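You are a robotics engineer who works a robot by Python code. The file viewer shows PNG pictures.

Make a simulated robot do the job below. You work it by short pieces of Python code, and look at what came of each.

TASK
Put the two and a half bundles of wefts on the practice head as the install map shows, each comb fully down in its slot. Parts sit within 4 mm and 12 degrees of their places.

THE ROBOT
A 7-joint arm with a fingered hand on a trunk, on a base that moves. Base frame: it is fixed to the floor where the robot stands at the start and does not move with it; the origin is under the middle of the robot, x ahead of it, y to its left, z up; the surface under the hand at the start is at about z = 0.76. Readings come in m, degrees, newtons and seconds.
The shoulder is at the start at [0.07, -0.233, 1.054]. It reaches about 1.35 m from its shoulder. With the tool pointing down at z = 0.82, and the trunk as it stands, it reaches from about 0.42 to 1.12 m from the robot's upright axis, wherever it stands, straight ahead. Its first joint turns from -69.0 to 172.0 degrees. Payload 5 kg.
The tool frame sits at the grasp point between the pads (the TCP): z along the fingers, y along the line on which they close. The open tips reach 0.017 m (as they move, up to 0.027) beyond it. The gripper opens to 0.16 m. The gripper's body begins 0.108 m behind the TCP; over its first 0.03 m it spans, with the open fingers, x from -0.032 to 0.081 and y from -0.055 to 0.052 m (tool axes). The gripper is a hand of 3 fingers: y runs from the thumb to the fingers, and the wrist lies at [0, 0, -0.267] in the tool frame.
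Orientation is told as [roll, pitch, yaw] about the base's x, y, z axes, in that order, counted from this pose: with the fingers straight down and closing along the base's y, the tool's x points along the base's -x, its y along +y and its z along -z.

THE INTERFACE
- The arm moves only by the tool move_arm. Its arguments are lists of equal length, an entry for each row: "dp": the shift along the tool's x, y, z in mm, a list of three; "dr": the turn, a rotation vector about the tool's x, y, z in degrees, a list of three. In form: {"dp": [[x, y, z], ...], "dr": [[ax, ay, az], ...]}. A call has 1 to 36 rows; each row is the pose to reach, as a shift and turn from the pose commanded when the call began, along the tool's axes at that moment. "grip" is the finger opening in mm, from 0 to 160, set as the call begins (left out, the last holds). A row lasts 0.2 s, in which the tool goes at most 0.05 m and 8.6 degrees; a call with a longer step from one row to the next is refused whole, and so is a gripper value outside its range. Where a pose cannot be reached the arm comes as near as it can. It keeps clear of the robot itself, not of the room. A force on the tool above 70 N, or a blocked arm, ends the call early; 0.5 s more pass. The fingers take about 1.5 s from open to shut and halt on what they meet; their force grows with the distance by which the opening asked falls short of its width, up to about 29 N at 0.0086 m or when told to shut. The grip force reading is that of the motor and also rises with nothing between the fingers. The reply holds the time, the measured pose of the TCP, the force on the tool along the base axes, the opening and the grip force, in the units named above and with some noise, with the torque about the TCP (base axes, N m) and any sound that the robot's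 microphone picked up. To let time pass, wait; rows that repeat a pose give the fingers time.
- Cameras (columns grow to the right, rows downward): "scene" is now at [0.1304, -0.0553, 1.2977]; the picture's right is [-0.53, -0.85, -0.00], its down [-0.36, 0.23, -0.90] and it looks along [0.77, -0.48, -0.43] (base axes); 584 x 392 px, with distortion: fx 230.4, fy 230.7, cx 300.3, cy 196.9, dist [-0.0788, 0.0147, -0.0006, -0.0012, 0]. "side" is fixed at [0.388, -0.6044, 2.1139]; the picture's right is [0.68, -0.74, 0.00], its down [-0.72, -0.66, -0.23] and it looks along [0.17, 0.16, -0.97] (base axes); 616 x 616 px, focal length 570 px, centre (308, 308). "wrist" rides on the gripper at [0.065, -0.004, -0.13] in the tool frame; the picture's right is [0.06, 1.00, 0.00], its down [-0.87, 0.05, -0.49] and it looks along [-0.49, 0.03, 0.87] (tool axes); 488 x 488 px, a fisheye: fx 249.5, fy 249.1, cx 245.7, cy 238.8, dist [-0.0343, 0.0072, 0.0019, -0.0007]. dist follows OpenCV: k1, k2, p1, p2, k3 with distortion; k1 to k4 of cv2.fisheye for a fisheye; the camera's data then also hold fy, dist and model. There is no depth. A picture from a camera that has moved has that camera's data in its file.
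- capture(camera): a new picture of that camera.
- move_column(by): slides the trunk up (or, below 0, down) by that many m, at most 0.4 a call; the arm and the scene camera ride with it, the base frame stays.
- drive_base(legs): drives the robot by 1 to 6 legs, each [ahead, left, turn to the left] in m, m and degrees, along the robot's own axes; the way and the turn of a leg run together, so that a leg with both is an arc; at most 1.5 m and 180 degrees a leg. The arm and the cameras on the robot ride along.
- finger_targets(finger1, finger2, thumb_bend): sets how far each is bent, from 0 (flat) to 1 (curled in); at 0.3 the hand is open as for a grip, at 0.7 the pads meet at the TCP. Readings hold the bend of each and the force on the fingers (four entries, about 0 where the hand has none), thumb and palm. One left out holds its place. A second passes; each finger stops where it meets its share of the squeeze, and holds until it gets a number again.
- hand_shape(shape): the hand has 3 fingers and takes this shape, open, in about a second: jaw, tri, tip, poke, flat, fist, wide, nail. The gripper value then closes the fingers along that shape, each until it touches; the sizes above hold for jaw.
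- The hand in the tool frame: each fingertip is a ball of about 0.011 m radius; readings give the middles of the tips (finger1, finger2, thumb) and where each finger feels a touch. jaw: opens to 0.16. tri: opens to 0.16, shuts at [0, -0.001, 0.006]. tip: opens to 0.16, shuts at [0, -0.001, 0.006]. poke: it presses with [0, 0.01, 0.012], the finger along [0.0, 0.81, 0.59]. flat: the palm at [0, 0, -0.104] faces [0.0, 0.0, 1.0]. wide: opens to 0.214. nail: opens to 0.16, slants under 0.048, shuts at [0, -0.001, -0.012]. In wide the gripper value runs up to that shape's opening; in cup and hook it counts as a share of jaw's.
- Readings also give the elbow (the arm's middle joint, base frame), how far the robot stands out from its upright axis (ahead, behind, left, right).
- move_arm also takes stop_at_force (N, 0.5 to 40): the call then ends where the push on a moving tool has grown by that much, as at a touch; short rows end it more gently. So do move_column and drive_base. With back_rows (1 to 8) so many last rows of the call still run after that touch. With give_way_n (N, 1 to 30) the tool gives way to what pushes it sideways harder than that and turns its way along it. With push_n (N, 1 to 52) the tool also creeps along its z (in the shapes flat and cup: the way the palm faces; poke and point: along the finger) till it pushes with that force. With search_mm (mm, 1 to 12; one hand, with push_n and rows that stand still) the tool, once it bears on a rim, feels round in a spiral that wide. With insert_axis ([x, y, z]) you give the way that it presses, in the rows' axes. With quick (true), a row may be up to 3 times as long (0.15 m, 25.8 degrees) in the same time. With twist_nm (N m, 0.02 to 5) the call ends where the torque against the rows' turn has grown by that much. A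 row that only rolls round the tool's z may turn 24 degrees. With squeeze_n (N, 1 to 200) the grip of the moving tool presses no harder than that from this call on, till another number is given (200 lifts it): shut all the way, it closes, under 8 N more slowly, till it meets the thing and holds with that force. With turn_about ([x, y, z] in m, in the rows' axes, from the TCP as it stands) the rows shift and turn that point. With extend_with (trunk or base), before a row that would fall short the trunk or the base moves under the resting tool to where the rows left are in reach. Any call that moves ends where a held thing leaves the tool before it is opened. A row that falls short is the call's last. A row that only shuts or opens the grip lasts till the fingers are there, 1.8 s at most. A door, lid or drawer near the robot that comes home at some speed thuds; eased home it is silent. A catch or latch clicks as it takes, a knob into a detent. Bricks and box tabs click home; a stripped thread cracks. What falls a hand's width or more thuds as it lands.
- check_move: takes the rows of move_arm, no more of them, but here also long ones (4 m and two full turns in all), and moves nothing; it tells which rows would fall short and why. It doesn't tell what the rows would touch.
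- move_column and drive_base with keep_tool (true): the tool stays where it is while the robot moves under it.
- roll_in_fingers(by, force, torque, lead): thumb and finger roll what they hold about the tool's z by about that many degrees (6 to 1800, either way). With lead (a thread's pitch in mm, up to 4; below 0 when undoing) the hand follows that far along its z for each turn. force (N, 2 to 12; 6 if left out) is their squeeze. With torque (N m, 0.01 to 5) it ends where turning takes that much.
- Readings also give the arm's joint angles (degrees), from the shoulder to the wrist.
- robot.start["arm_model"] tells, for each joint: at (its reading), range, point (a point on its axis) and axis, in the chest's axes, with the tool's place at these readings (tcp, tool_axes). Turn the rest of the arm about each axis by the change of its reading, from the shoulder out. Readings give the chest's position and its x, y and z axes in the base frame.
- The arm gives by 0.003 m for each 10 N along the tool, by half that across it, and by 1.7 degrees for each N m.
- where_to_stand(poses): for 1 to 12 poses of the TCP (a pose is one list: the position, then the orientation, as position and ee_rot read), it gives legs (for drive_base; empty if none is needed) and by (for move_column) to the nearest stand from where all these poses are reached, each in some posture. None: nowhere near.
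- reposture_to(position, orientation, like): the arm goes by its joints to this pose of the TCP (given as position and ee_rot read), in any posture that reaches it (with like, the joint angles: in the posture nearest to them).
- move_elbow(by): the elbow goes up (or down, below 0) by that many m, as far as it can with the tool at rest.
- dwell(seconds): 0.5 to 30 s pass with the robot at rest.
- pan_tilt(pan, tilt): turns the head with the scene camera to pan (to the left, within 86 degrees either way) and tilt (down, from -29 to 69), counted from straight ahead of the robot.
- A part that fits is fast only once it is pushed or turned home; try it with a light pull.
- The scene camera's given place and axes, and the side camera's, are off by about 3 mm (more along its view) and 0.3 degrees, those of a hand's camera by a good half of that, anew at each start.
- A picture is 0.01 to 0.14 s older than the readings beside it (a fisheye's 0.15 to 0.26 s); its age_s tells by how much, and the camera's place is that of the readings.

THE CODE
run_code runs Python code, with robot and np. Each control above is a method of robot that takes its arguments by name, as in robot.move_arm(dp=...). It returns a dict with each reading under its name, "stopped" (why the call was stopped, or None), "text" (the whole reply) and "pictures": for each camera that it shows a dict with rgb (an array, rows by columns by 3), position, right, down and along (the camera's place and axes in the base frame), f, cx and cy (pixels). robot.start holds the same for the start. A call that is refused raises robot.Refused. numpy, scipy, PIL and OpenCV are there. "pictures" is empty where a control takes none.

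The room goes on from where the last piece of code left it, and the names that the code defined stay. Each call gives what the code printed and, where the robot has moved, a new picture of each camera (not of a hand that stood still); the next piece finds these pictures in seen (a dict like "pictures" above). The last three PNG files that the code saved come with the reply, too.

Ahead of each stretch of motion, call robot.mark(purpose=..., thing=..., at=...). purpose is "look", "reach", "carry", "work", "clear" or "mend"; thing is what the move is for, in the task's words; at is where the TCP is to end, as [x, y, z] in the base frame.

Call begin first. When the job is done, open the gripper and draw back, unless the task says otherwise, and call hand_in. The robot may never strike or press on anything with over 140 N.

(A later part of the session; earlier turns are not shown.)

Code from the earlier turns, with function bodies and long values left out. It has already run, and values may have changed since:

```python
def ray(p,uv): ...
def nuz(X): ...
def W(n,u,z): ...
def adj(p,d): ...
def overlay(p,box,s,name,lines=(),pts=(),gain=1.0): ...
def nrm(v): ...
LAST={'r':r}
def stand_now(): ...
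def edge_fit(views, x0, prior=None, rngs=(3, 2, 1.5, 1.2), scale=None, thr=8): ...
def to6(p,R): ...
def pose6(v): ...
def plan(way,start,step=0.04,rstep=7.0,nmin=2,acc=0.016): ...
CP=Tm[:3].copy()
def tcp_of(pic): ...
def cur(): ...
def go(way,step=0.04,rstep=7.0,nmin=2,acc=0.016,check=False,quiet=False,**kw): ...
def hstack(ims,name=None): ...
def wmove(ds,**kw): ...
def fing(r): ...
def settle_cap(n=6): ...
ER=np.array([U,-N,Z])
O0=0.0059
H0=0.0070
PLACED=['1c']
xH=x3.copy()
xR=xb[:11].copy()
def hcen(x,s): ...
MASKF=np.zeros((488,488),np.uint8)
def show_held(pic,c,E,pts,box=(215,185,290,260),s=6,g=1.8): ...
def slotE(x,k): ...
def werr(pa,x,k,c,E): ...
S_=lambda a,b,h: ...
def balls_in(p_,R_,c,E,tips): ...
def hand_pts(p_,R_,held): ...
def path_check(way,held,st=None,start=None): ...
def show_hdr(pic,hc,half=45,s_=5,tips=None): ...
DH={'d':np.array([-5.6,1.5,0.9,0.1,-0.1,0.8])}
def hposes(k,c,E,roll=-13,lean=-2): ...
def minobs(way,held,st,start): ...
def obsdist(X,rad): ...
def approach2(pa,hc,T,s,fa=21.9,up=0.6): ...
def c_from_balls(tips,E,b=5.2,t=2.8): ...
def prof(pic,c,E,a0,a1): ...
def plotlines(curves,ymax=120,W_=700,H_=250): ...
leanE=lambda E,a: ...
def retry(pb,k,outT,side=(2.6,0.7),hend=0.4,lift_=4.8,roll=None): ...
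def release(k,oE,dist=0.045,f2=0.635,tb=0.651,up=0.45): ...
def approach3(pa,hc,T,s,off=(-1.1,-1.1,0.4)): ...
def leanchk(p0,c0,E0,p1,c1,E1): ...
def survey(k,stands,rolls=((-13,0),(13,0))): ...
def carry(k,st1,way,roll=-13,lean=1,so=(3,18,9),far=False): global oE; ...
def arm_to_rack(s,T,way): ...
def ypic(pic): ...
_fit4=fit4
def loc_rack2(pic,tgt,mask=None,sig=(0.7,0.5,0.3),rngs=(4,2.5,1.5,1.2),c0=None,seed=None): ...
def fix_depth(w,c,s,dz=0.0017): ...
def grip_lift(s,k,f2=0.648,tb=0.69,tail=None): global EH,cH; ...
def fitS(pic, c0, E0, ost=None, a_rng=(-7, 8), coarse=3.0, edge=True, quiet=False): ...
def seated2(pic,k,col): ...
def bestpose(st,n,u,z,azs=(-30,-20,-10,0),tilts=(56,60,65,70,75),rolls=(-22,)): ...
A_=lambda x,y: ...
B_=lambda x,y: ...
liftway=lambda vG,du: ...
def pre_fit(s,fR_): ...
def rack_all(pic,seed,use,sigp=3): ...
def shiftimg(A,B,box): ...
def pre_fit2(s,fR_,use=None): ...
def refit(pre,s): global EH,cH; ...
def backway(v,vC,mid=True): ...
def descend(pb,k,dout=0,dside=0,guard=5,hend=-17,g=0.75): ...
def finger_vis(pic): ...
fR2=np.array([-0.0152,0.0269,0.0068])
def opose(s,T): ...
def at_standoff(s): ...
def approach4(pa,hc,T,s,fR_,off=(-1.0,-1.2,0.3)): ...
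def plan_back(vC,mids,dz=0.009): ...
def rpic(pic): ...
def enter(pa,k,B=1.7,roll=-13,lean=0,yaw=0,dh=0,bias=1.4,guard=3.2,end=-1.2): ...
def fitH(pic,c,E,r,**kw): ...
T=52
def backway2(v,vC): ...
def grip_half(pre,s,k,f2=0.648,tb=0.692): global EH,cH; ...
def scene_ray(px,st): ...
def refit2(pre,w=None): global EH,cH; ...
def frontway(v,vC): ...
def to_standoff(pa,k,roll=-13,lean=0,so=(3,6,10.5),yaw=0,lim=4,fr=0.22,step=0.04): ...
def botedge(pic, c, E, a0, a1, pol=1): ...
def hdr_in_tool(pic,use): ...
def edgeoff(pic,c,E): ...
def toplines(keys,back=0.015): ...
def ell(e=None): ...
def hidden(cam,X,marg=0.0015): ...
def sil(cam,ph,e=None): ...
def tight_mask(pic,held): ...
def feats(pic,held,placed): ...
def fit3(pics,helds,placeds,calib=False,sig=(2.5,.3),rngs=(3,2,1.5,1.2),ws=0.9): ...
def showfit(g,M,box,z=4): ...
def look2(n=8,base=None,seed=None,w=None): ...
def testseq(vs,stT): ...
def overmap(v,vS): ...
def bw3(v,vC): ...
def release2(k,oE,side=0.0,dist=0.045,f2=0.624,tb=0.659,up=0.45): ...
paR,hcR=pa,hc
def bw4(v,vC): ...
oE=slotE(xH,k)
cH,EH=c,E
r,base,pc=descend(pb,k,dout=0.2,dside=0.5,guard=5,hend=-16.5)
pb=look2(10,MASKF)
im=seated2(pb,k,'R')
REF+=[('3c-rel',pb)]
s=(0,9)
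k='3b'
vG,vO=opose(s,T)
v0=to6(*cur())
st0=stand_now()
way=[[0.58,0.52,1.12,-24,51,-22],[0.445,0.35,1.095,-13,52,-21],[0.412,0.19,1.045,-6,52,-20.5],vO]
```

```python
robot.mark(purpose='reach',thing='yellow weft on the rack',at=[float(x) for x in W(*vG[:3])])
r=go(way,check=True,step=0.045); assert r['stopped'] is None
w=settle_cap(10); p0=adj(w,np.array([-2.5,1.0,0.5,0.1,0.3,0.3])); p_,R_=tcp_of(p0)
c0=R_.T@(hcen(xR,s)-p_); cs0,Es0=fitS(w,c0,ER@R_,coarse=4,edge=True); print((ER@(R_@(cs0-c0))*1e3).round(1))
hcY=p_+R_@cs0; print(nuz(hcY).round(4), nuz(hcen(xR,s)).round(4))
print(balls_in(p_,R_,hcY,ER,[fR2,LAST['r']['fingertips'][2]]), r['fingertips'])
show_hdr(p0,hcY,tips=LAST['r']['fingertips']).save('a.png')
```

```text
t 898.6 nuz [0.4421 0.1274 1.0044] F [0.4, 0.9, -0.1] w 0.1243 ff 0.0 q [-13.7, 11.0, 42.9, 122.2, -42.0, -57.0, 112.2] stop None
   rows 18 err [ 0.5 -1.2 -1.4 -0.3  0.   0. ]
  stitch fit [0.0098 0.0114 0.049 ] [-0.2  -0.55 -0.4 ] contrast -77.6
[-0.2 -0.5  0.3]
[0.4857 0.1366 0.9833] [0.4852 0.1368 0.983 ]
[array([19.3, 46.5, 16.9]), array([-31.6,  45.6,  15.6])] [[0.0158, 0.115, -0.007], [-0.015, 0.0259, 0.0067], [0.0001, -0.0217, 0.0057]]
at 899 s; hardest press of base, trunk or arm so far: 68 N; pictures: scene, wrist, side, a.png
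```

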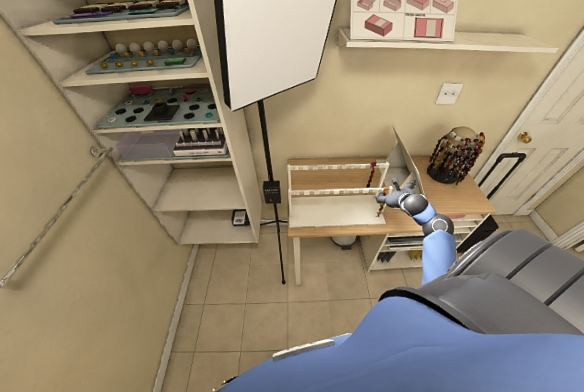

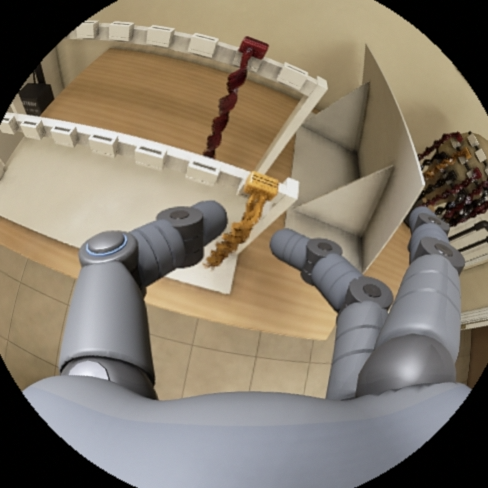

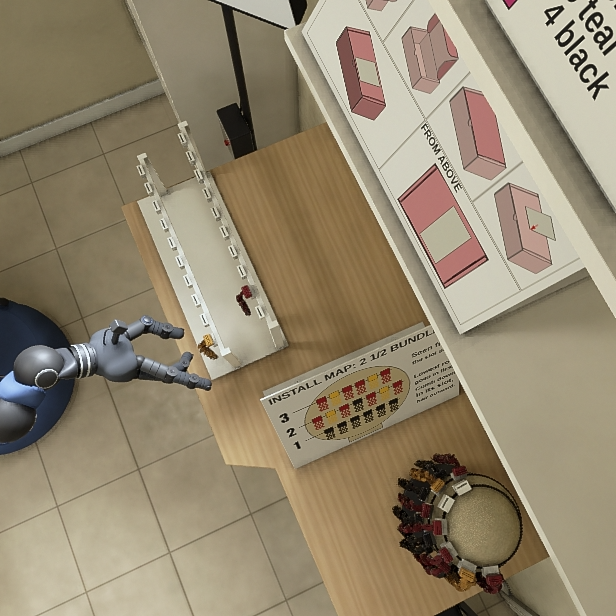

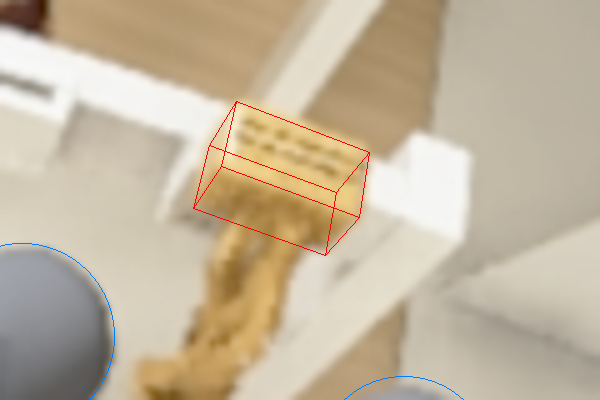

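```python
a=overlay(paR,(290,305,350,365),9,None,[],gain=0.6); b=overlay(p0,(260,160,320,220),9,None,[],gain=0.5)
hstack([a,b]).save('a.png')
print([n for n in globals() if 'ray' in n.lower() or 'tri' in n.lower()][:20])
```

```text
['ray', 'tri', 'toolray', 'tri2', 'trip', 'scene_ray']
at 899 s; hardest press of base, trunk or arm so far: 68 N; pictures: a.png
```

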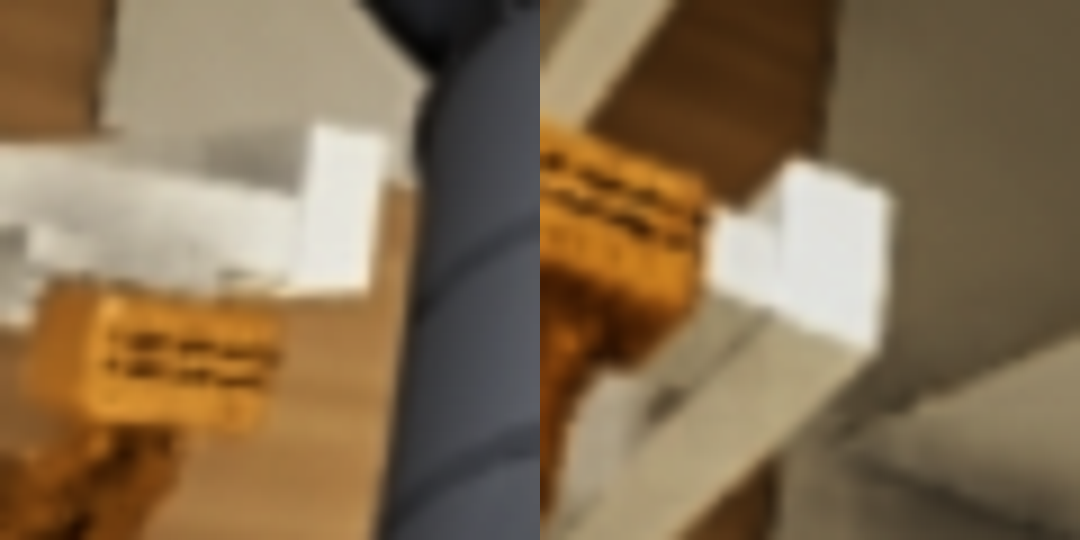

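```python
def tri_(obs):
    A=np.zeros((3,3)); b=np.zeros(3); rs=[]
    for p_,uv in obs:
        o=p_['position']; d=ray(p_,np.array(uv,float)); d=nrm(np.array(d[1] if isinstance(d,tuple) else d).reshape(-1)); M=np.eye(3)-np.outer(d,d); A+=M; b+=M@o; rs.append((o,M))
    X=np.linalg.solve(A,b); return X,[round(np.linalg.norm(M@(X-o))*1e3,1) for o,M in rs]
fa=lambda x,y:(290+x/9-.5,305+y/9-.5); fb=lambda x,y:(260+(x-540)/9-.5,160+y/9-.5)
for nm,A_,B_ in [('back-left',(313,122),(788,157)),('back-right',(386,133),(892,195)),('front-right',(369,291),(876,352)),('front-left',(293,290),(775,312))]:
    X,er=tri_([(paR,fa(*A_)),(p0,fb(*B_))]); print(nm,(ER@(X-hcY)*1e3).round(1),er)
```

```text
back-left [ 25.4 -30.  -13.3] [np.float64(0.0), np.float64(0.0)]
back-right [ 36.8 -30.4 -13.3] [np.float64(0.3), np.float64(0.3)]
front-right [ 36.8 -11.  -12.8] [np.float64(0.0), np.float64(0.0)]
front-left [ 25.2 -10.  -11.7] [np.float64(0.3), np.float64(0.3)]
at 899 s; hardest press of base, trunk or arm so far: 68 N; pictures: none, as the robot has not moved
```

```python
paR,hcR=p0,hcY
pre=approach4(p0,hcY,T,s,fR2,off=(-0.5,-2.3,0.3))
```

```text
t 900.1 nuz [0.4863 0.1299 0.991 ] F [-0.7, -0.7, -0.1] w 0.1243 ff 0.4 q [-10.4, 12.5, 40.7, 117.1, -37.6, -56.8, 107.9] stop None
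  ff [0.0, 0.8, 0.0, 0.0, 0.0, 0.1]
  stitch fit [-0.0036  0.0066  0.0089] [-0.1  1.  -1.5] contrast -102.1
  depth corrections [2.4]
  stitch fit [-0.0047  0.0069  0.011 ] [ 0.1  -0.05 -1.5 ] contrast -102.3
  balls [array([21. ,  8. ,  4.8]), array([-29.9,   5.9,   4. ])]
at 901 s; hardest press of base, trunk or arm so far: 68 N; pictures: scene, wrist, side, a.png
```

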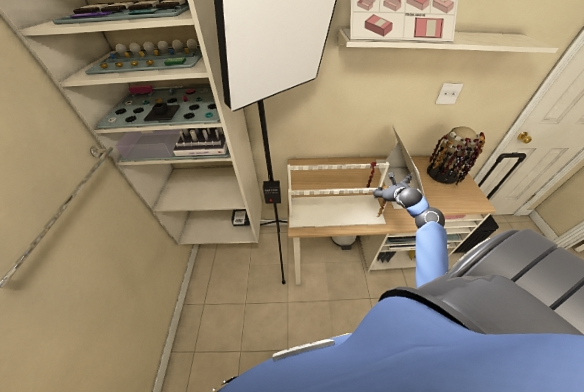

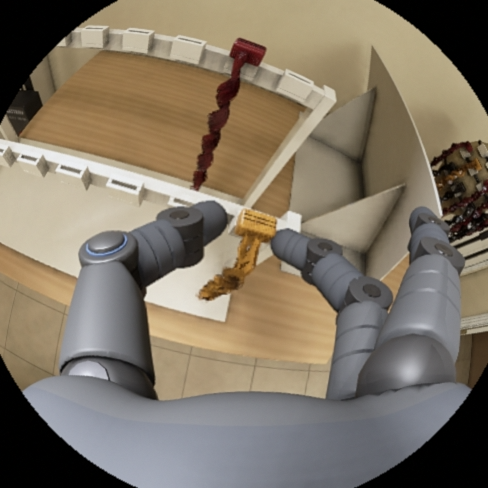

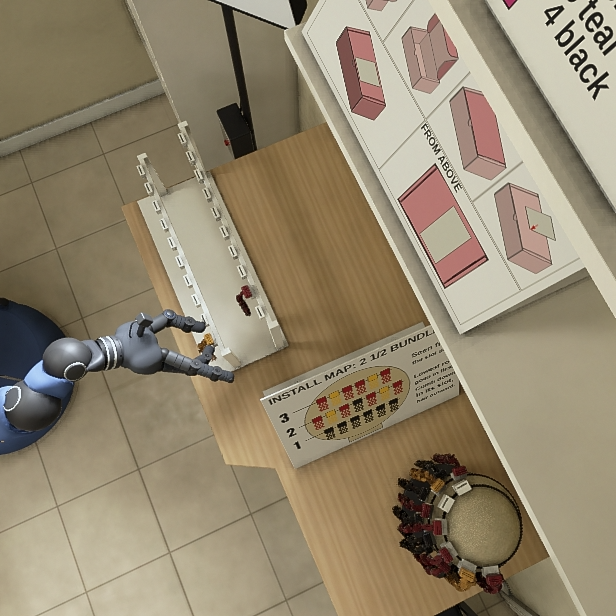

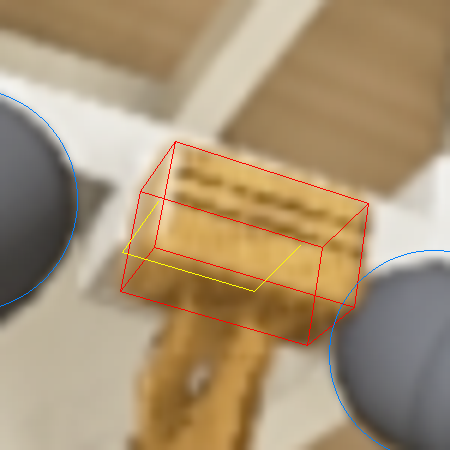

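```python
r=wmove([S_(0.5,-0.4,-0.7),S_(0.8,-0.7,-1.3)]); print(r['finger forces'],r['touch'])
pre=pre_fit2(s,fR2)
assert r['finger forces'][1]<4 and r['finger forces'][4]<2
pre=(pre[0],pre[1]-nrm(pre[1]-CP)*0.0003,pre[2],pre[3])
r=grip_half(pre,s,k,f2=0.649,tb=0.694)
w=refit(pre,s); print('rack',edgeoff(paR,cs0,Es0),'pre',edgeoff(*pre[:3]),'held',edgeoff(w,cH,EH))
```

```text
t 901.9 nuz [0.4857 0.1299 0.9891] F [-0.3, -0.8, -0.1] w 0.1234 ff 0.0 q [-10.5, 12.4, 40.7, 116.9, -37.2, -56.2, 107.4] stop None
Traceback (most recent call last):
  File "code425", line 1, in <module>
    r=wmove([S_(0.5,-0.4,-0.7),S_(0.8,-0.7,-1.3)]); print(r['finger forces'],r['touch'])
                                                                             ~^^^^^^^^^
KeyError: 'touch'
at 902 s; hardest press of base, trunk or arm so far: 68 N; pictures: scene, wrist, side
```

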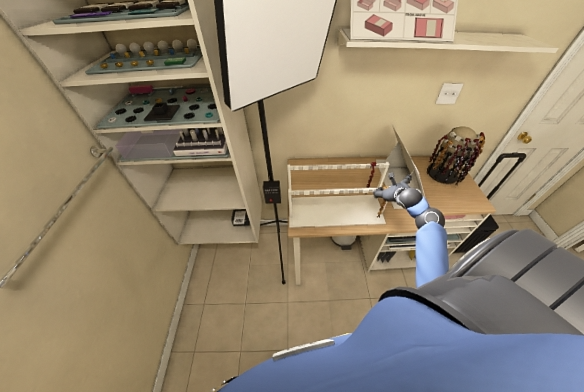

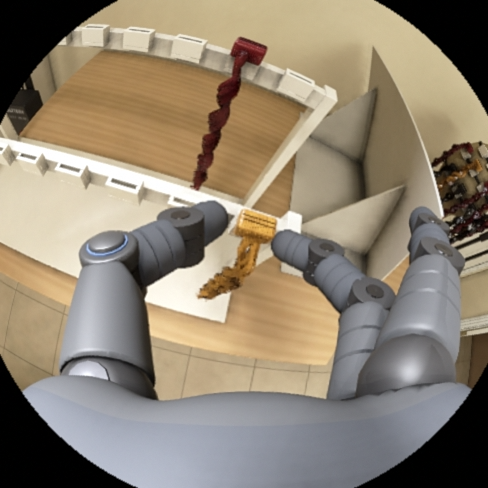

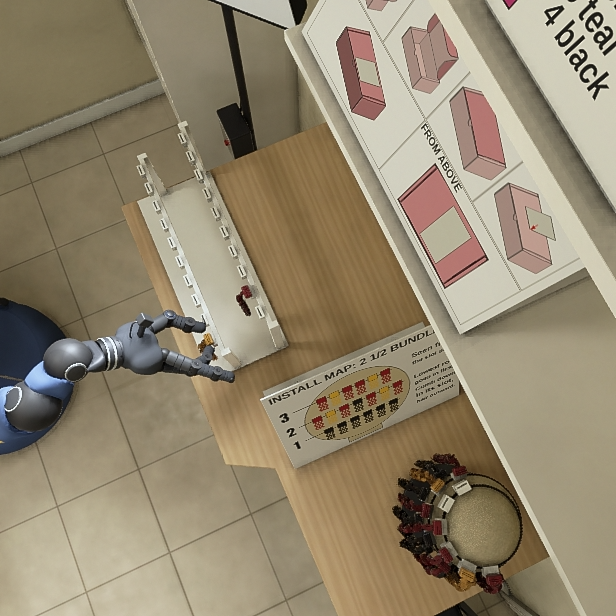

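```python
r=LAST['r']; print(r['finger forces'])
pre=pre_fit2(s,fR2)
pre=(pre[0],pre[1]-nrm(pre[1]-CP)*0.0003,pre[2],pre[3])
r=grip_half(pre,s,k,f2=0.649,tb=0.694)
w=refit(pre,s); print('rack',edgeoff(paR,cs0,Es0),'pre',edgeoff(*pre[:3]),'held',edgeoff(w,cH,EH))
```

```text
[0.1, 0.1, 0.0, 0.0, 0.0, 0.0]
  stitch fit [-0.0055  0.0069  0.0081] [ 0.7   2.95 -2.5 ] contrast -111.3
  depth corrections [0.1]
  stitch fit [-0.0055  0.0069  0.0082] [ 0.   -0.05 -2.  ] contrast -111.1
  balls [array([20.9,  5.4,  3.5]), array([-30.1,   4.1,   3.1])]
    {'finger forces': [0.0, 9.9, 0.0, 0.1, 8.1, 0.0], 'fingertips': [[0.0158, 0.115, -0.007], [-0.0148, 0.024, 0.0069], [0.0004, -0.0143, 0.005]]}
  F nuz [0.2 1.1 0.6] mean [0.7 1.3 0.5] [0.1, 0.63, 0.69]
t 904.2 nuz [0.4858 0.1305 0.9974] F [-0.3, -1.7, -0.3] w 0.1162 ff 9.2 q [-10.2, 12.7, 41.1, 117.6, -38.8, -56.9, 108.7] stop None
    {'finger forces': [0.1, 10.0, 0.0, 0.1, 8.2, 0.1], 'fingertips': [[0.0158, 0.115, -0.007], [-0.0148, 0.024, 0.0069], [0.0001, -0.0146, 0.0045]]}
  F nuz [ 0.4  1.7 -0.3]
  stitch fit [-0.0051  0.0061  0.0076] [1.2  0.05 2.  ] contrast -104.5
  balls [array([19.1,  4.5,  2.9]), array([-22.3,   3.5,   4.8])]
rack [(-0.4, 24), (-0.3, 46)] pre [(-0.3, 68), (-0.3, 55)] held [(-0.1, 64), (0.0, 55)]
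at 904 s; hardest press of base, trunk or arm so far: 68 N; pictures: scene, wrist, side, a.png, b.png
```

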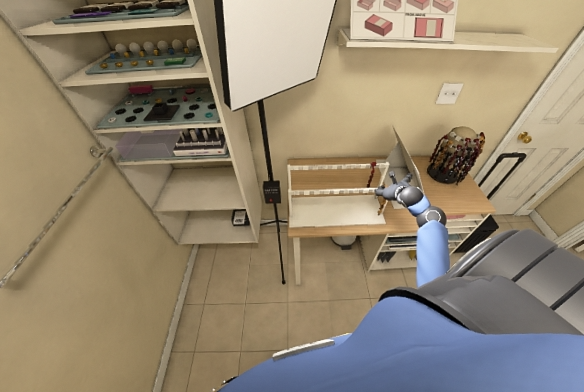

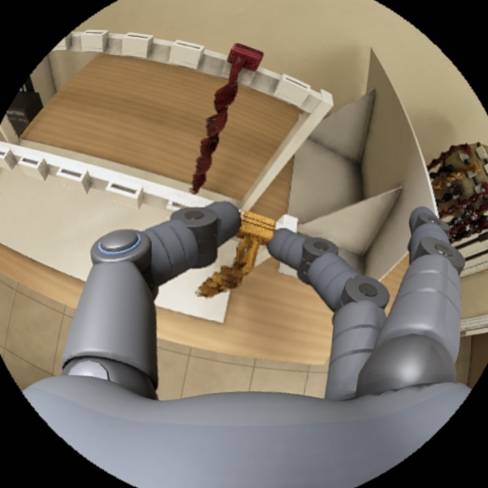

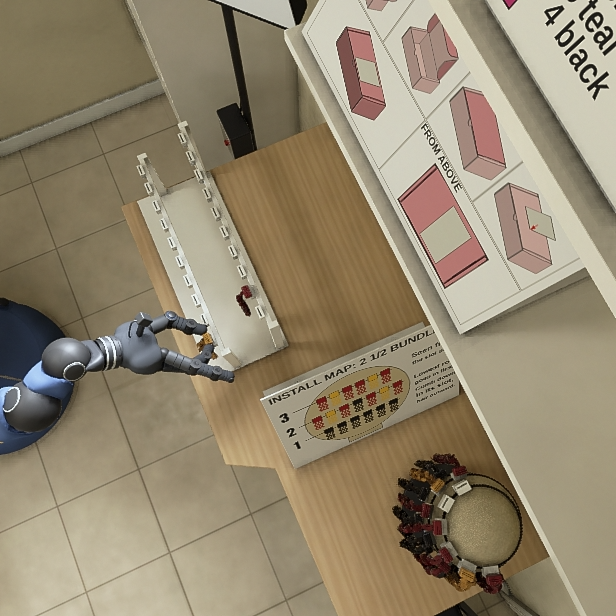

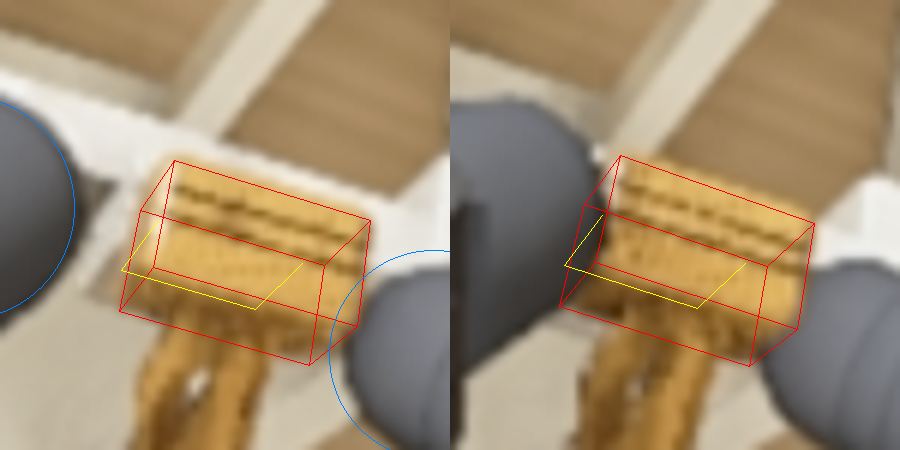

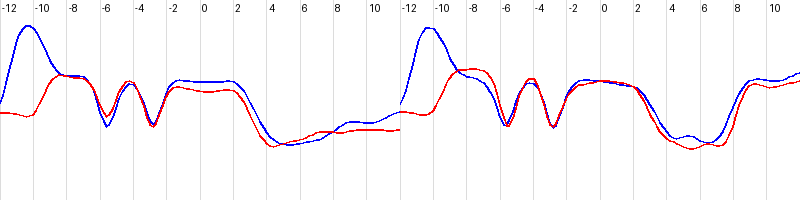

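```python
v=to6(*cur()); n_,u_,z_,az_,T_,ro_=v; st0=stand_now()
way=[[n_,u_+0.0005,z_+0.008,az_,T_,ro_],[n_-0.005,u_+0.001,z_+0.019,az_,T_,ro_],[n_-0.028,u_+0.01,z_+0.045,az_-2,T_+1,ro_],[0.425,0.23,1.10,-14,54,-24],[0.455,0.37,1.14,-33,55,-28],[0.61,0.465,1.15,-55,55,-33]]
path_check(way,True); print(minobs(way,True,st0,v))
r=go(way,check=True,step=0.04,acc=0.009); fing(r)
assert r['stopped'] is None and min(r['finger forces'][1],r['finger forces'][4])>4
oE=slotE(xH,k)
pa=look2(seed=[-5,0,-0.5,-0.2,0.1,0.7]); print(werr(pa,xH,k,cH,EH)); REF+=[('3b-mid',pa)]
c,E=fitS(pa,cH,EH,coarse=2)
hstack([show_held(pa,c,E,np.zeros((0,2)),g=1.2),showfit(*DH['fit'],np.array((190,60,350,210)),3)]).save('a.png')
```

```text
hand {'rackF': -12, 'map': 57} arm [{}, {}, {}] margin [12. 19. 18. -7. -4.] best 19.0
{'rackF': [-12, -12, -1, 16, 29, 50, 75, 104, 133, 164, 184, 202, 217, 233, 247, 255, 256]}
t 908.5 nuz [0.6082 0.4657 1.1518] F [-0.4, -0.8, 0.4] w 0.117 ff 10.0 q [-6.8, 51.6, 28.3, 94.1, -15.2, -79.5, 132.2] stop None
   rows 19 err [-0.7  1.7  0.6  0.1  0.  -0. ]
    {'finger forces': [0.1, 9.4, 0.1, 0.0, 9.5, 0.1], 'fingertips': [[0.0158, 0.115, -0.007], [-0.0145, 0.023, 0.0072], [0.0001, -0.0146, 0.0045]]}
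  head [-6.7  1.7 -0.5 -0.3  0.1  0.7] step [-1.7  1.7 -0. ] 0.35 89 89
[ 69.9 186.9  56.1 -10.5   3.3  12. ]
  stitch fit [-0.0051  0.0059  0.0076] [-0.2   0.05  1.  ] contrast -81.5
at 909 s; hardest press of base, trunk or arm so far: 68 N; pictures: scene, wrist, side, a.png
```

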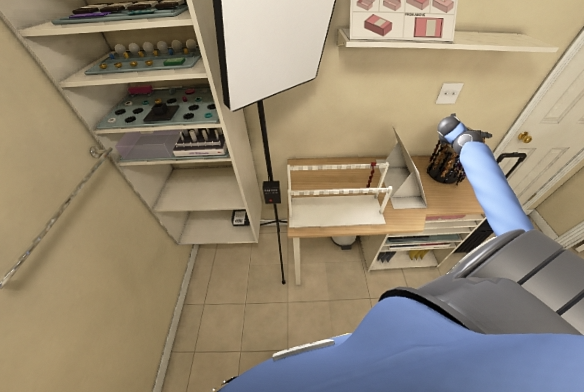

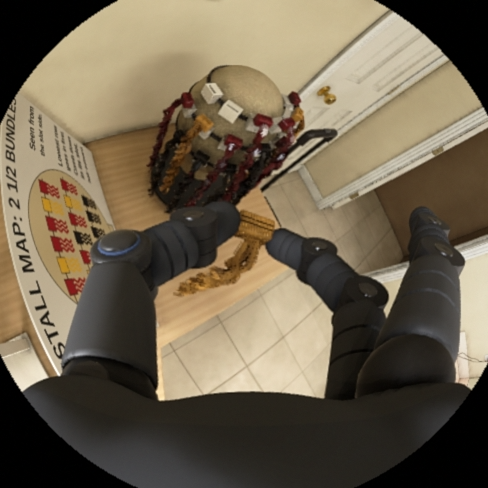

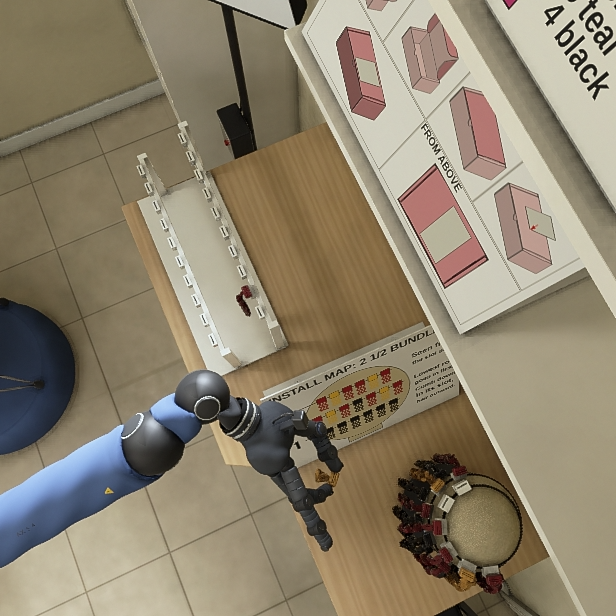

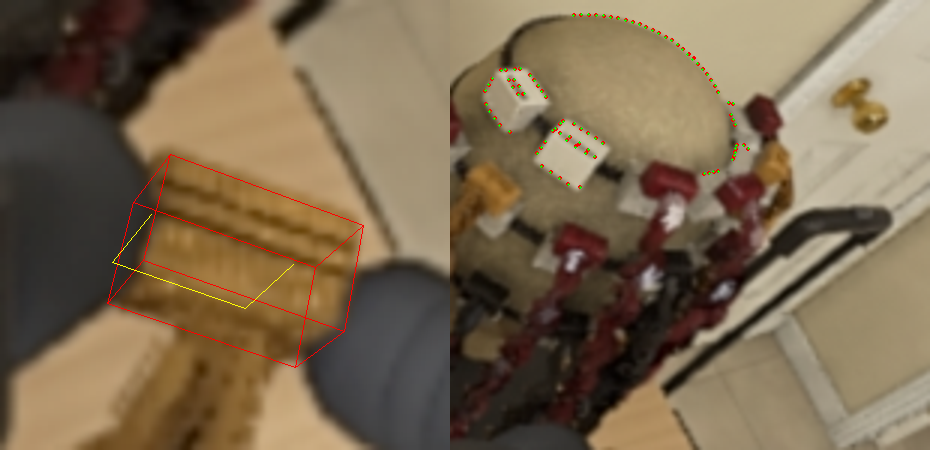

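```python
cH,EH=c,E; print(edgeoff(pa,cH,EH)); EH=leanE(EH,-1.5)
pa=to_standoff(pa,k,roll=-13,lean=-2,so=(3,5.5,11)); REF+=[('3b-so',pa)]
c,E=fitS(pa,cH,EH,coarse=1.3); print(edgeoff(pa,c,leanE(E,1.5)))
hstack([show_held(pa,c,E,np.zeros((0,2)),g=1.2),showfit(*DH['fit'],np.array((150,75,330,245)),3)]).save('a.png')
```

```text
[(-0.2, 59), (-0.2, 13)]
  clear (np.float64(24.4), '2:h3c')
  arm  14 rackB164 |  18 map162 |  22 shelf186 |  -7 shelf183
  hand {'head': -11}
t 911.4 nuz [0.7727 0.5822 1.1049] F [-0.4, -0.2, -0.7] w 0.117 ff 8.9 q [34.2, 57.2, -8.0, 46.3, -4.2, -67.1, 127.2] stop None
    {'finger forces': [0.0, 9.3, 0.1, 0.0, 9.3, 0.0], 'fingertips': [[0.0158, 0.115, -0.007], [-0.0145, 0.023, 0.0072], [0.0001, -0.0146, 0.0045]]}
  head [-3.9  2.9 -0.6 -0.2  0.2  0.7] step [ 2.8  1.2 -0.1] 0.39 59 64
[  3.2   3.4  10.  -12.9  -2.1  -0.1]
  stitch fit [-0.0052  0.0056  0.0075] [-0.2   0.25  0.  ] contrast -46.5
[  3.1   3.6   9.8 -12.9  -2.1  -0.1]
  stitch fit [-0.0052  0.0056  0.0075] [-0.2   0.25  0.  ] contrast -46.5
[(-0.2, 67), (1.5, 12)]
at 911 s; hardest press of base, trunk or arm so far: 68 N; pictures: scene, wrist, side, a.png
```

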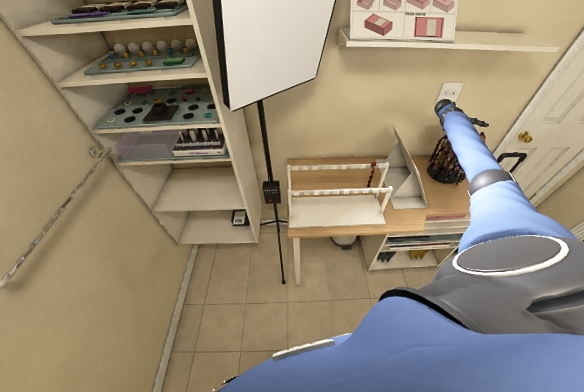

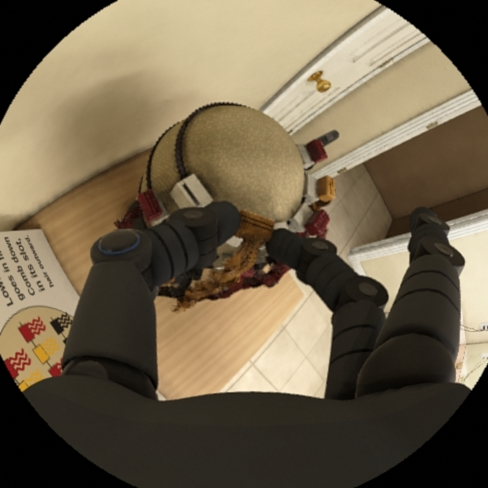

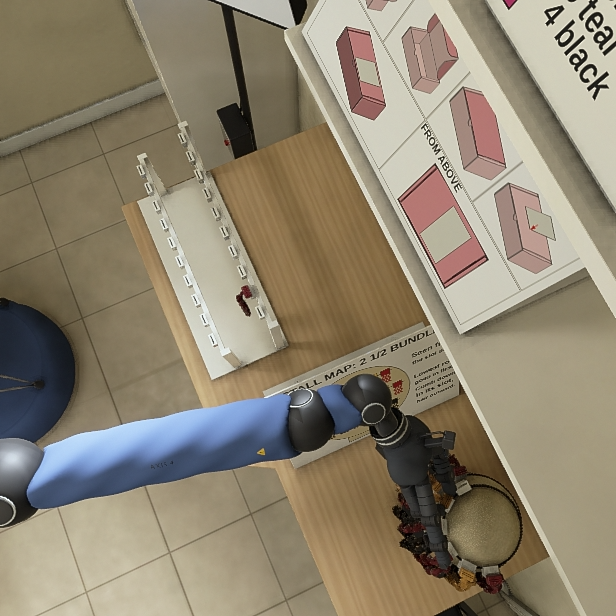

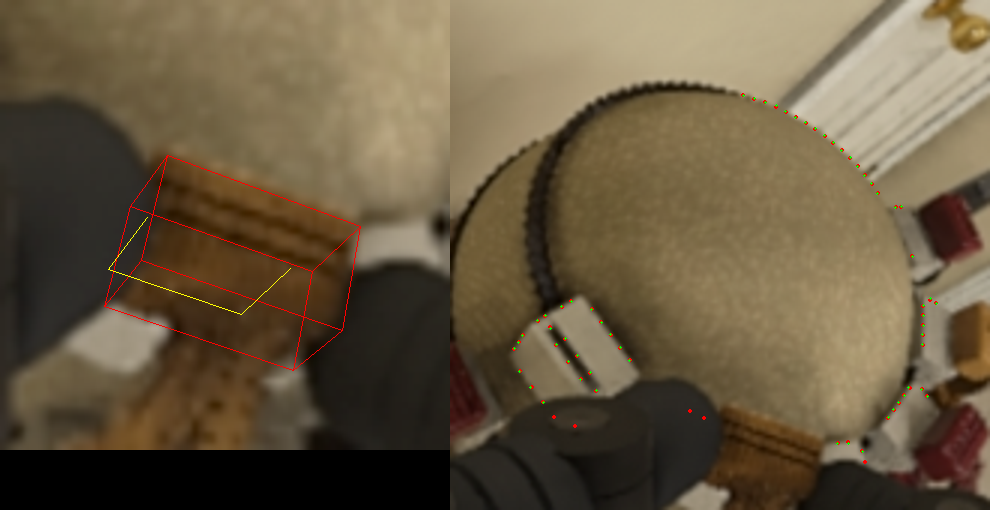

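```python
cH,EH=c,E
r,pb,c3,E3=enter(pa,k,B=1.8,roll=-13,lean=-2,bias=1.9,dh=-0.2)
```

```text
clear (np.float64(14.2), 'T:3a')
t 914.2 F [-0.25  0.14 -0.08] mean ff 9.3 9.3 tips [[23.0, 7.2], [-14.6, 4.5]] None
  head [-4.1  2.4 -1.4 -0.4  0.2  0.7] step [-0.2 -0.5 -0.7] 0.38 61 64
[  1.1   2.3   0.5 -13.3  -1.7  -0.2]
  stitch fit [-0.0052  0.0055  0.0076] [-0.1  0.   0. ] contrast -49.0
[  1.    2.3   0.5 -13.3  -1.7  -0.2]
at 914 s; hardest press of base, trunk or arm so far: 68 N; pictures: scene, wrist, side, a.png
```

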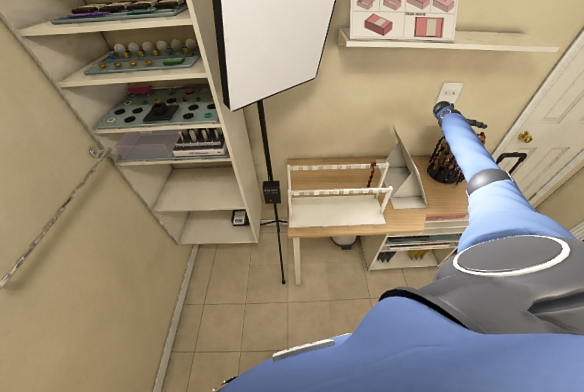

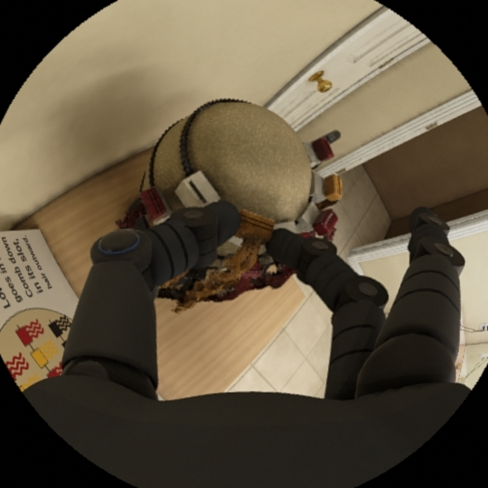

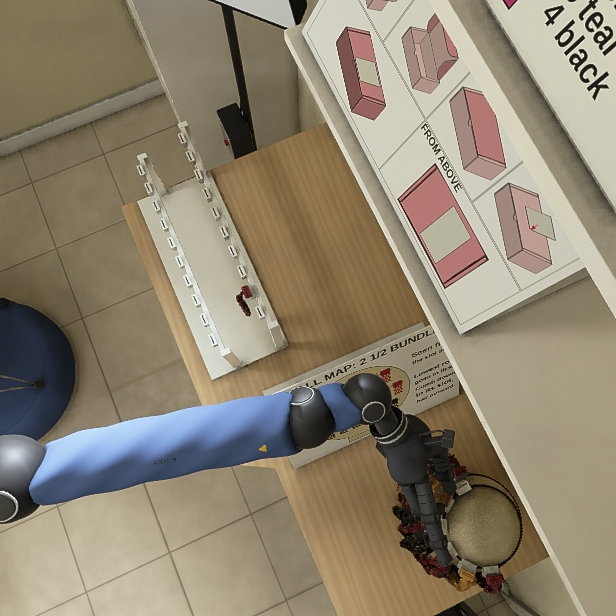

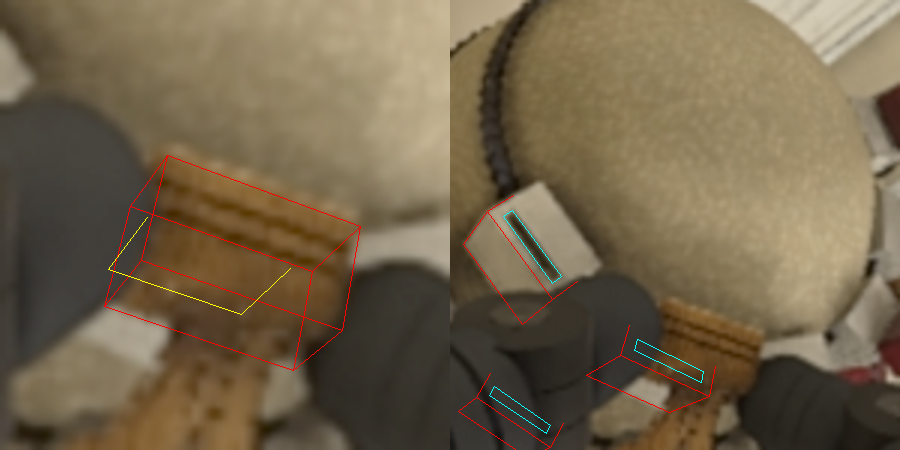

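```python
r,base,pc=descend(pb,k,dout=0,dside=-0.2,guard=5,hend=-16.5)
```

```text
final roll, lean -1.8 -4.6
  clear (np.float64(3.4), '2:3b')
t 917.1 F [-1.54  0.04  3.  ] mean ff 5.5 6.9 tips [[24.8, 5.8], [-13.7, 6.4]] None
  head [-4.8  2.4 -0.3 -0.3  0.   0.7] step [-0.7  0.   1. ] 0.53 72 76
[ -0.4   4.1 -15.2  -1.5  -4.6   0.4]
at 917 s; hardest press of base, trunk or arm so far: 68 N; pictures: scene, wrist, side, a.png
```

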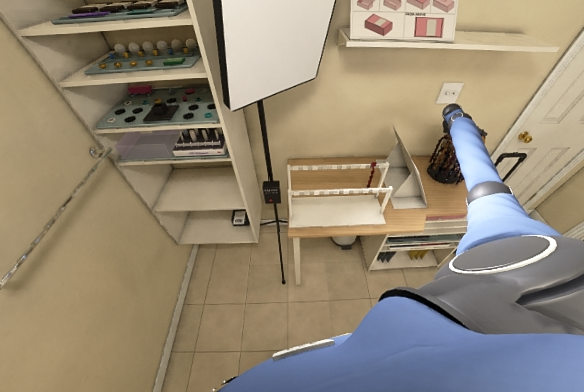

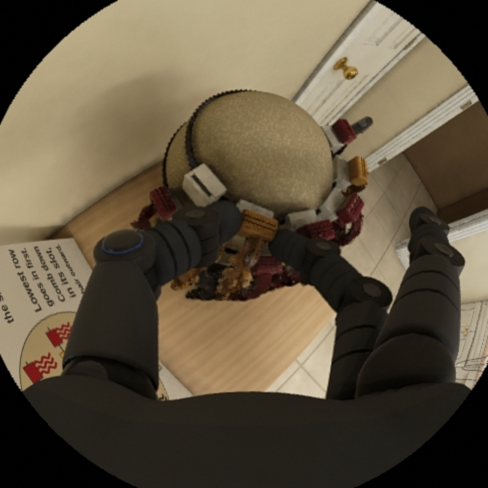

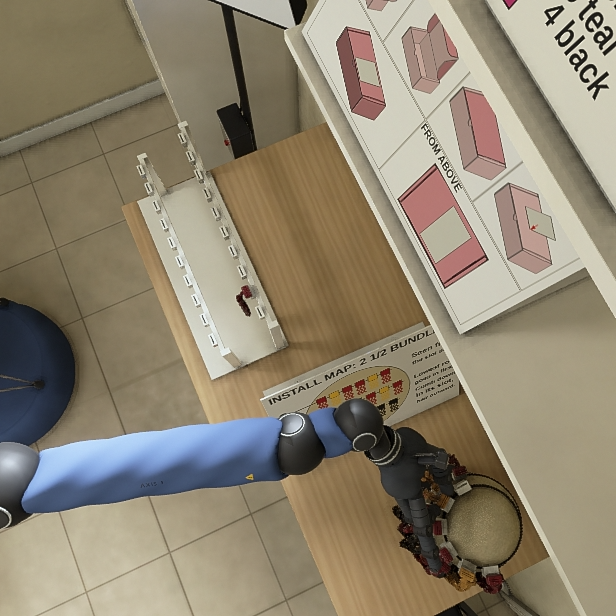

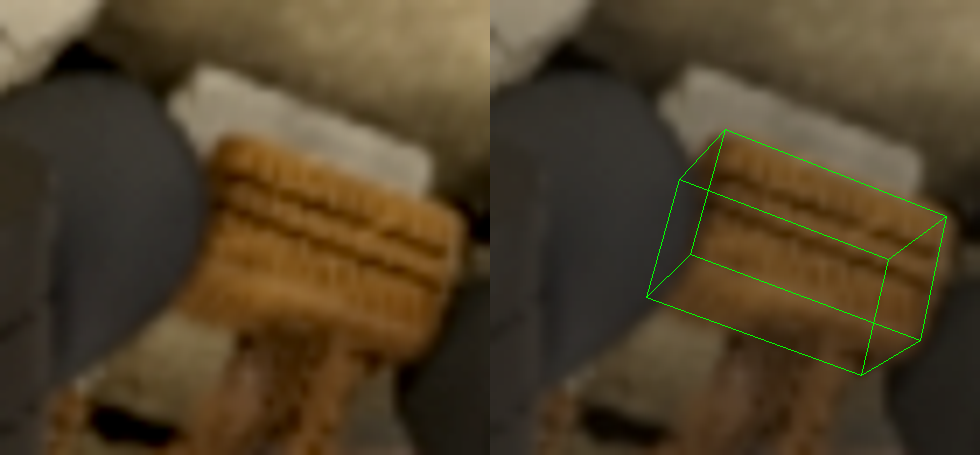

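```python
REF+=[('3b-seat',pc)]
r=release2(k,oE,side=0); PLACED.append(k)
pb=look2(10,MASKF); im=seated2(pb,k,'Y'); hstack([im,overlay(pb,(190,110,380,240),4,None,[],gain=1.3)]).save('a.png'); REF+=[('3b-rel',pb)]
s=(1,8); k='3a'; vG,vO=opose(s,T); v0=to6(*cur()); st0=stand_now(); print(vG.round(3), v0.round(3))
way=[[0.68,0.43,1.14,-48,51,-22],[0.57,0.26,1.145,-25,53,-21],[0.52,0.12,1.10,-8,52,-20.5],vO]
path_check(way,False); print(minobs(way,False,st0,v0)); print(testseq(way+[vG],st0))
```

```text
open [0.0, 0.0, 0.0, 0.0, 0.1, 0.0] [[-0.0151, 0.0269, 0.007], [0.0001, -0.0233, 0.004]]
t 919.6 nuz [0.7468 0.5509 1.1006] F [0.3, 0.0, -1.1] w 0.1237 ff 0.0 q [22.0, 54.0, 10.9, 59.1, -9.1, -68.8, 132.7] stop None
  head [-5.6  2.8 -0.3 -0.3 -0.1  0.7] step [-0.8  0.4  0.1] 0.52 68 69
  seat 3b [ 0.  -0.7 -1. ] 0.89 55
[  0.587   0.082   1.043  -3.743  51.686 -20.345] [  0.748   0.55    1.1   -59.733  48.211 -23.037]
  hand {'rackF': 57, 'rackB': -2, 'head': 19} arm [{}, {}, {}] margin [18. 25. 11. -8. -7.] best 25.0
{'rackB': [258, 253, 244, 225, 204, 172, 143, 122, 105, 95, 89, 72, 63, 54, 40, 17, 3, -2], 'head': [19, 35, 62, 99, 136, 167, 194, 222, 250, 279, 307, 335, 362, 388, 410, 415, 416, 416]}
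every row is in reach
at 920 s; hardest press of base, trunk or arm so far: 68 N; pictures: scene, wrist, side, a.png
```

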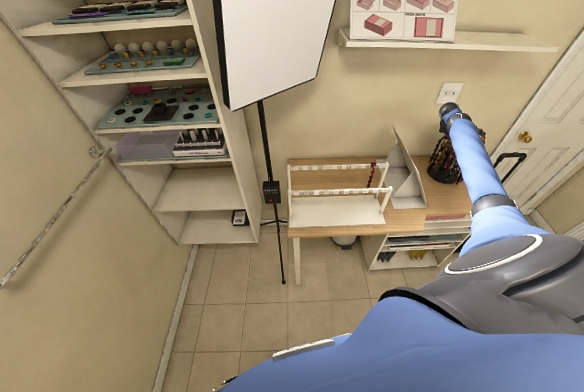

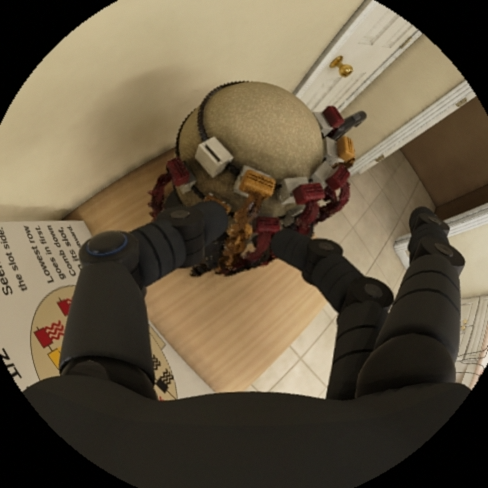

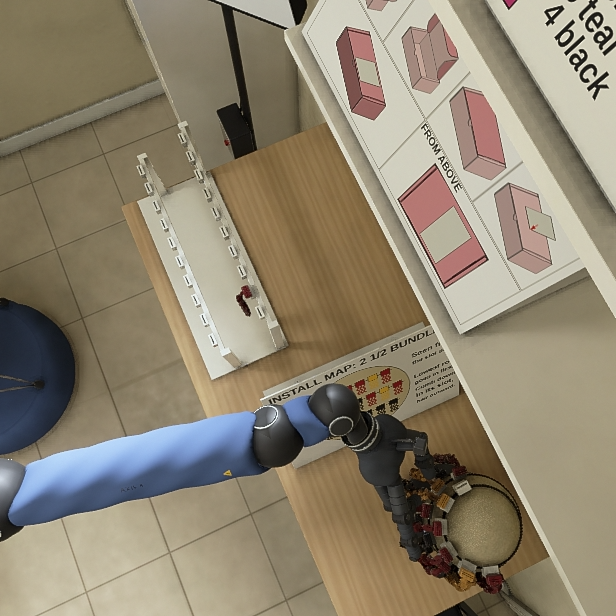

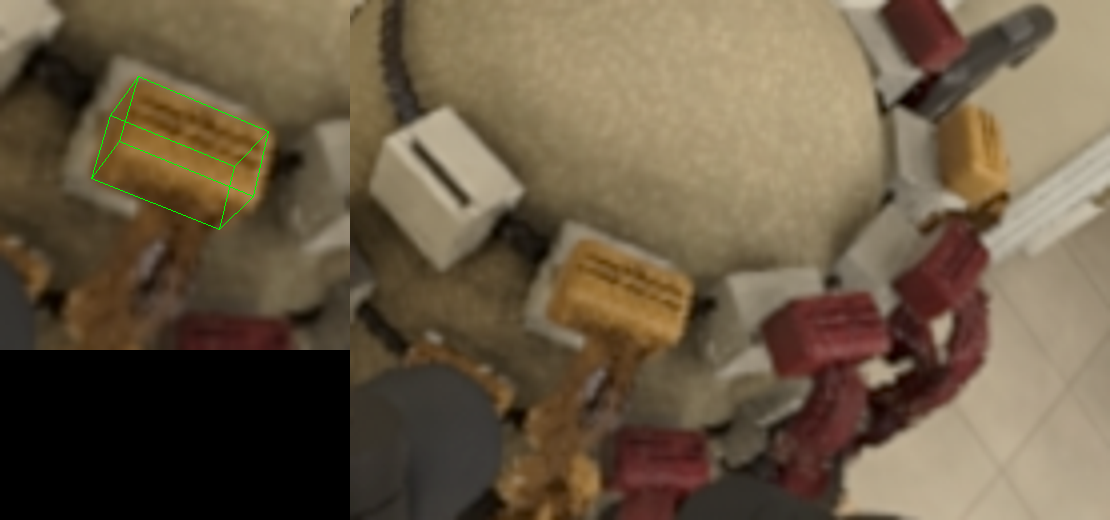

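```python
print(min(obsdist(*hand_pts(*pose6(v_),False))['map'] for v_ in plan(way,v0)))
robot.mark(purpose='reach',thing='red weft on the rack',at=[float(x) for x in W(*vG[:3])])
r=go(way,check=True,step=0.045); assert r['stopped'] is None
pa,hc=at_standoff(s); print(nuz(np.array(r['elbow'])))
```

```text
0.09082926425718771
t 923.8 nuz [0.5551 0.0824 1.0603] F [0.3, -0.2, 0.3] w 0.1237 ff 0.1 q [0.5, 14.6, 37.3, 116.3, -42.6, -66.8, 112.0] stop None
   rows 17 err [ 3.5  0.2  1.2 -0.4 -0.2  0.2]
  rack [-0.1  1.6  0.4  0.3  0.3  0.2] [0.1 0.  0. ] 0.89 1
[0.5933 0.0901 1.0373] [[0.0158, 0.115, -0.007], [-0.0151, 0.0269, 0.007], [0.0001, -0.0218, 0.0054]]
[array([18.7, 41.4, 19.4]), array([-32.4,  40.4,  18.5])]
[-0.0981  0.0597  0.991 ]
at 924 s; hardest press of base, trunk or arm so far: 68 N; pictures: scene, wrist, side, a.png
```

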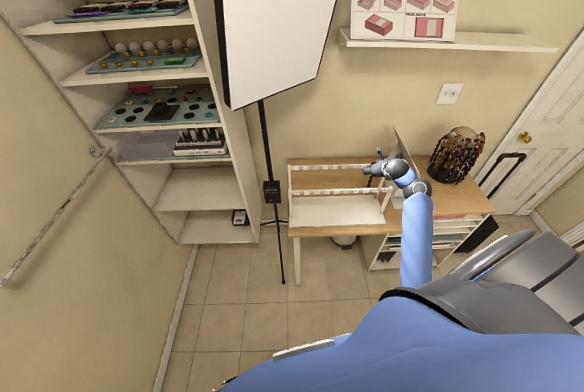

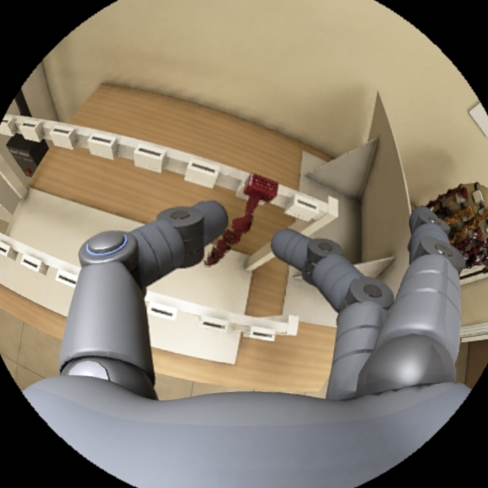

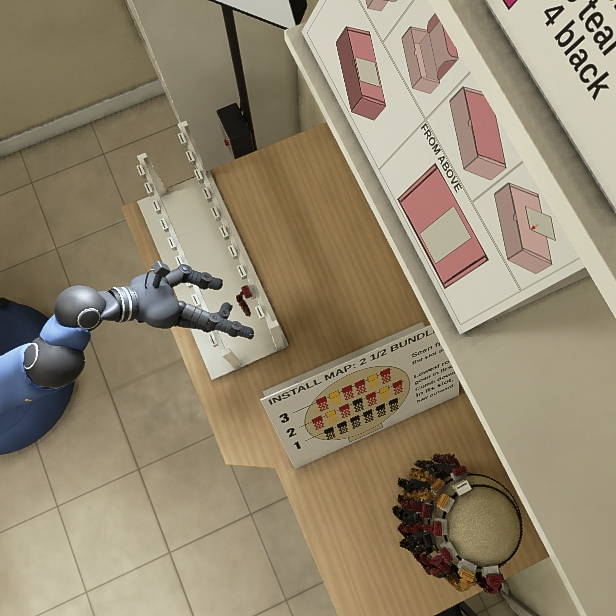

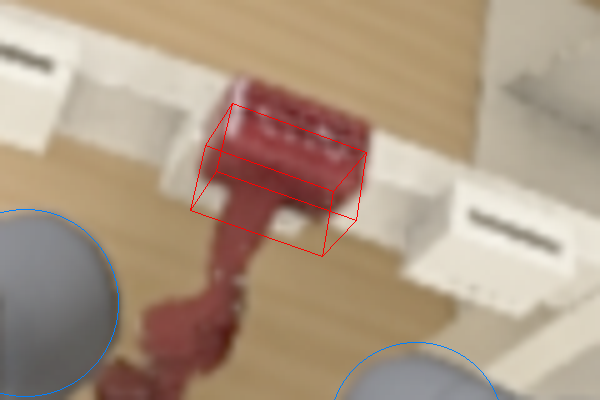

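```python
w=settle_cap(10)
def slitsegs(s_):
    o_=hcen(xR,s_)-np.array([0,O0,H0])@ER; F=lambda a,b,c:o_+np.array([a,b,c])@ER; sl,sw=xH[15:17]
    return [(F(-sl*.4,-sw/2,0),F(sl*.4,-sw/2,0),3,-1),(F(sl*.4,sw/2,0),F(-sl*.4,sw/2,0),3,-1),(F(sl/2,-sw*.1,0),F(sl/2,sw*.1,0),1,-1),(F(-sl/2,sw*.1,0),F(-sl/2,-sw*.1,0),1,-1)]
def loc_slits(pic,use,seed):
    p1=adj(pic,np.array(seed,float)); S=sum([slitsegs(a) for a in use],[])
    d,f,M=edge_fit([(p1,lambda d:(adj(p1,d),S))],np.zeros(6),prior=lambda d:np.r_[d[:3]/3,d[3:]/0.3],rngs=(4,2.5,1.5,1.2)); print((d+seed).round(1),round(np.std(f.fun),2),M[0][2].sum(),len(M[0][2])); return adj(p1,d),S
pS,S=loc_slits(w,[(1,4),(1,5),(1,6),(1,7),(1,9),(0,7),(0,8),(0,9)],[-3.5,2,-0.5,0.2,0.3,0.3])
p_,R_=tcp_of(pS); c0=R_.T@(hcen(xR,s)-p_); r0=dict(LAST['r'])
cs0,Es0=fitS(w,c0,ER@R_,coarse=3,edge=False); c,E,pts=_fit4(w,cs0,Es0,r0,sw=0.1,sdepth=0.1,hair=7); print((ER@(R_@(c-c0))*1e3).round(1), edgeoff(w,c,E))
hcS=p_+R_@c; print(balls_in(p_,R_,hcS,ER,[fR2,r0['fingertips'][2]]))
hstack([overlay(pS,(120,130,340,250),4,None,[a[:2] for a in S]),show_hdr(pS,hcS,tips=r0['fingertips'])]).save('a.png')
```

```text
[-6.5  2.7 -0.3  0.2 -0.   0.3] 0.74 63 64
  stitch fit [0.0083 0.0102 0.0504] [0.  0.3 0. ] contrast -31.5
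  held [0.0086 0.0112 0.0504] d [ 0.9 -0.3  0.5] [ 0.4 -0. ] sd 0.82 66 balls [array([19.2, 46.7, 18.7]), array([-31.8,  46.3,  17.7])]
[ 0.9 -0.1  0.3] [(-0.6, 67), (-0.3, 47)]
[array([19. , 47. , 18.6]), array([-32. ,  46.2,  17.8])]
at 924 s; hardest press of base, trunk or arm so far: 68 N; pictures: a.png
```

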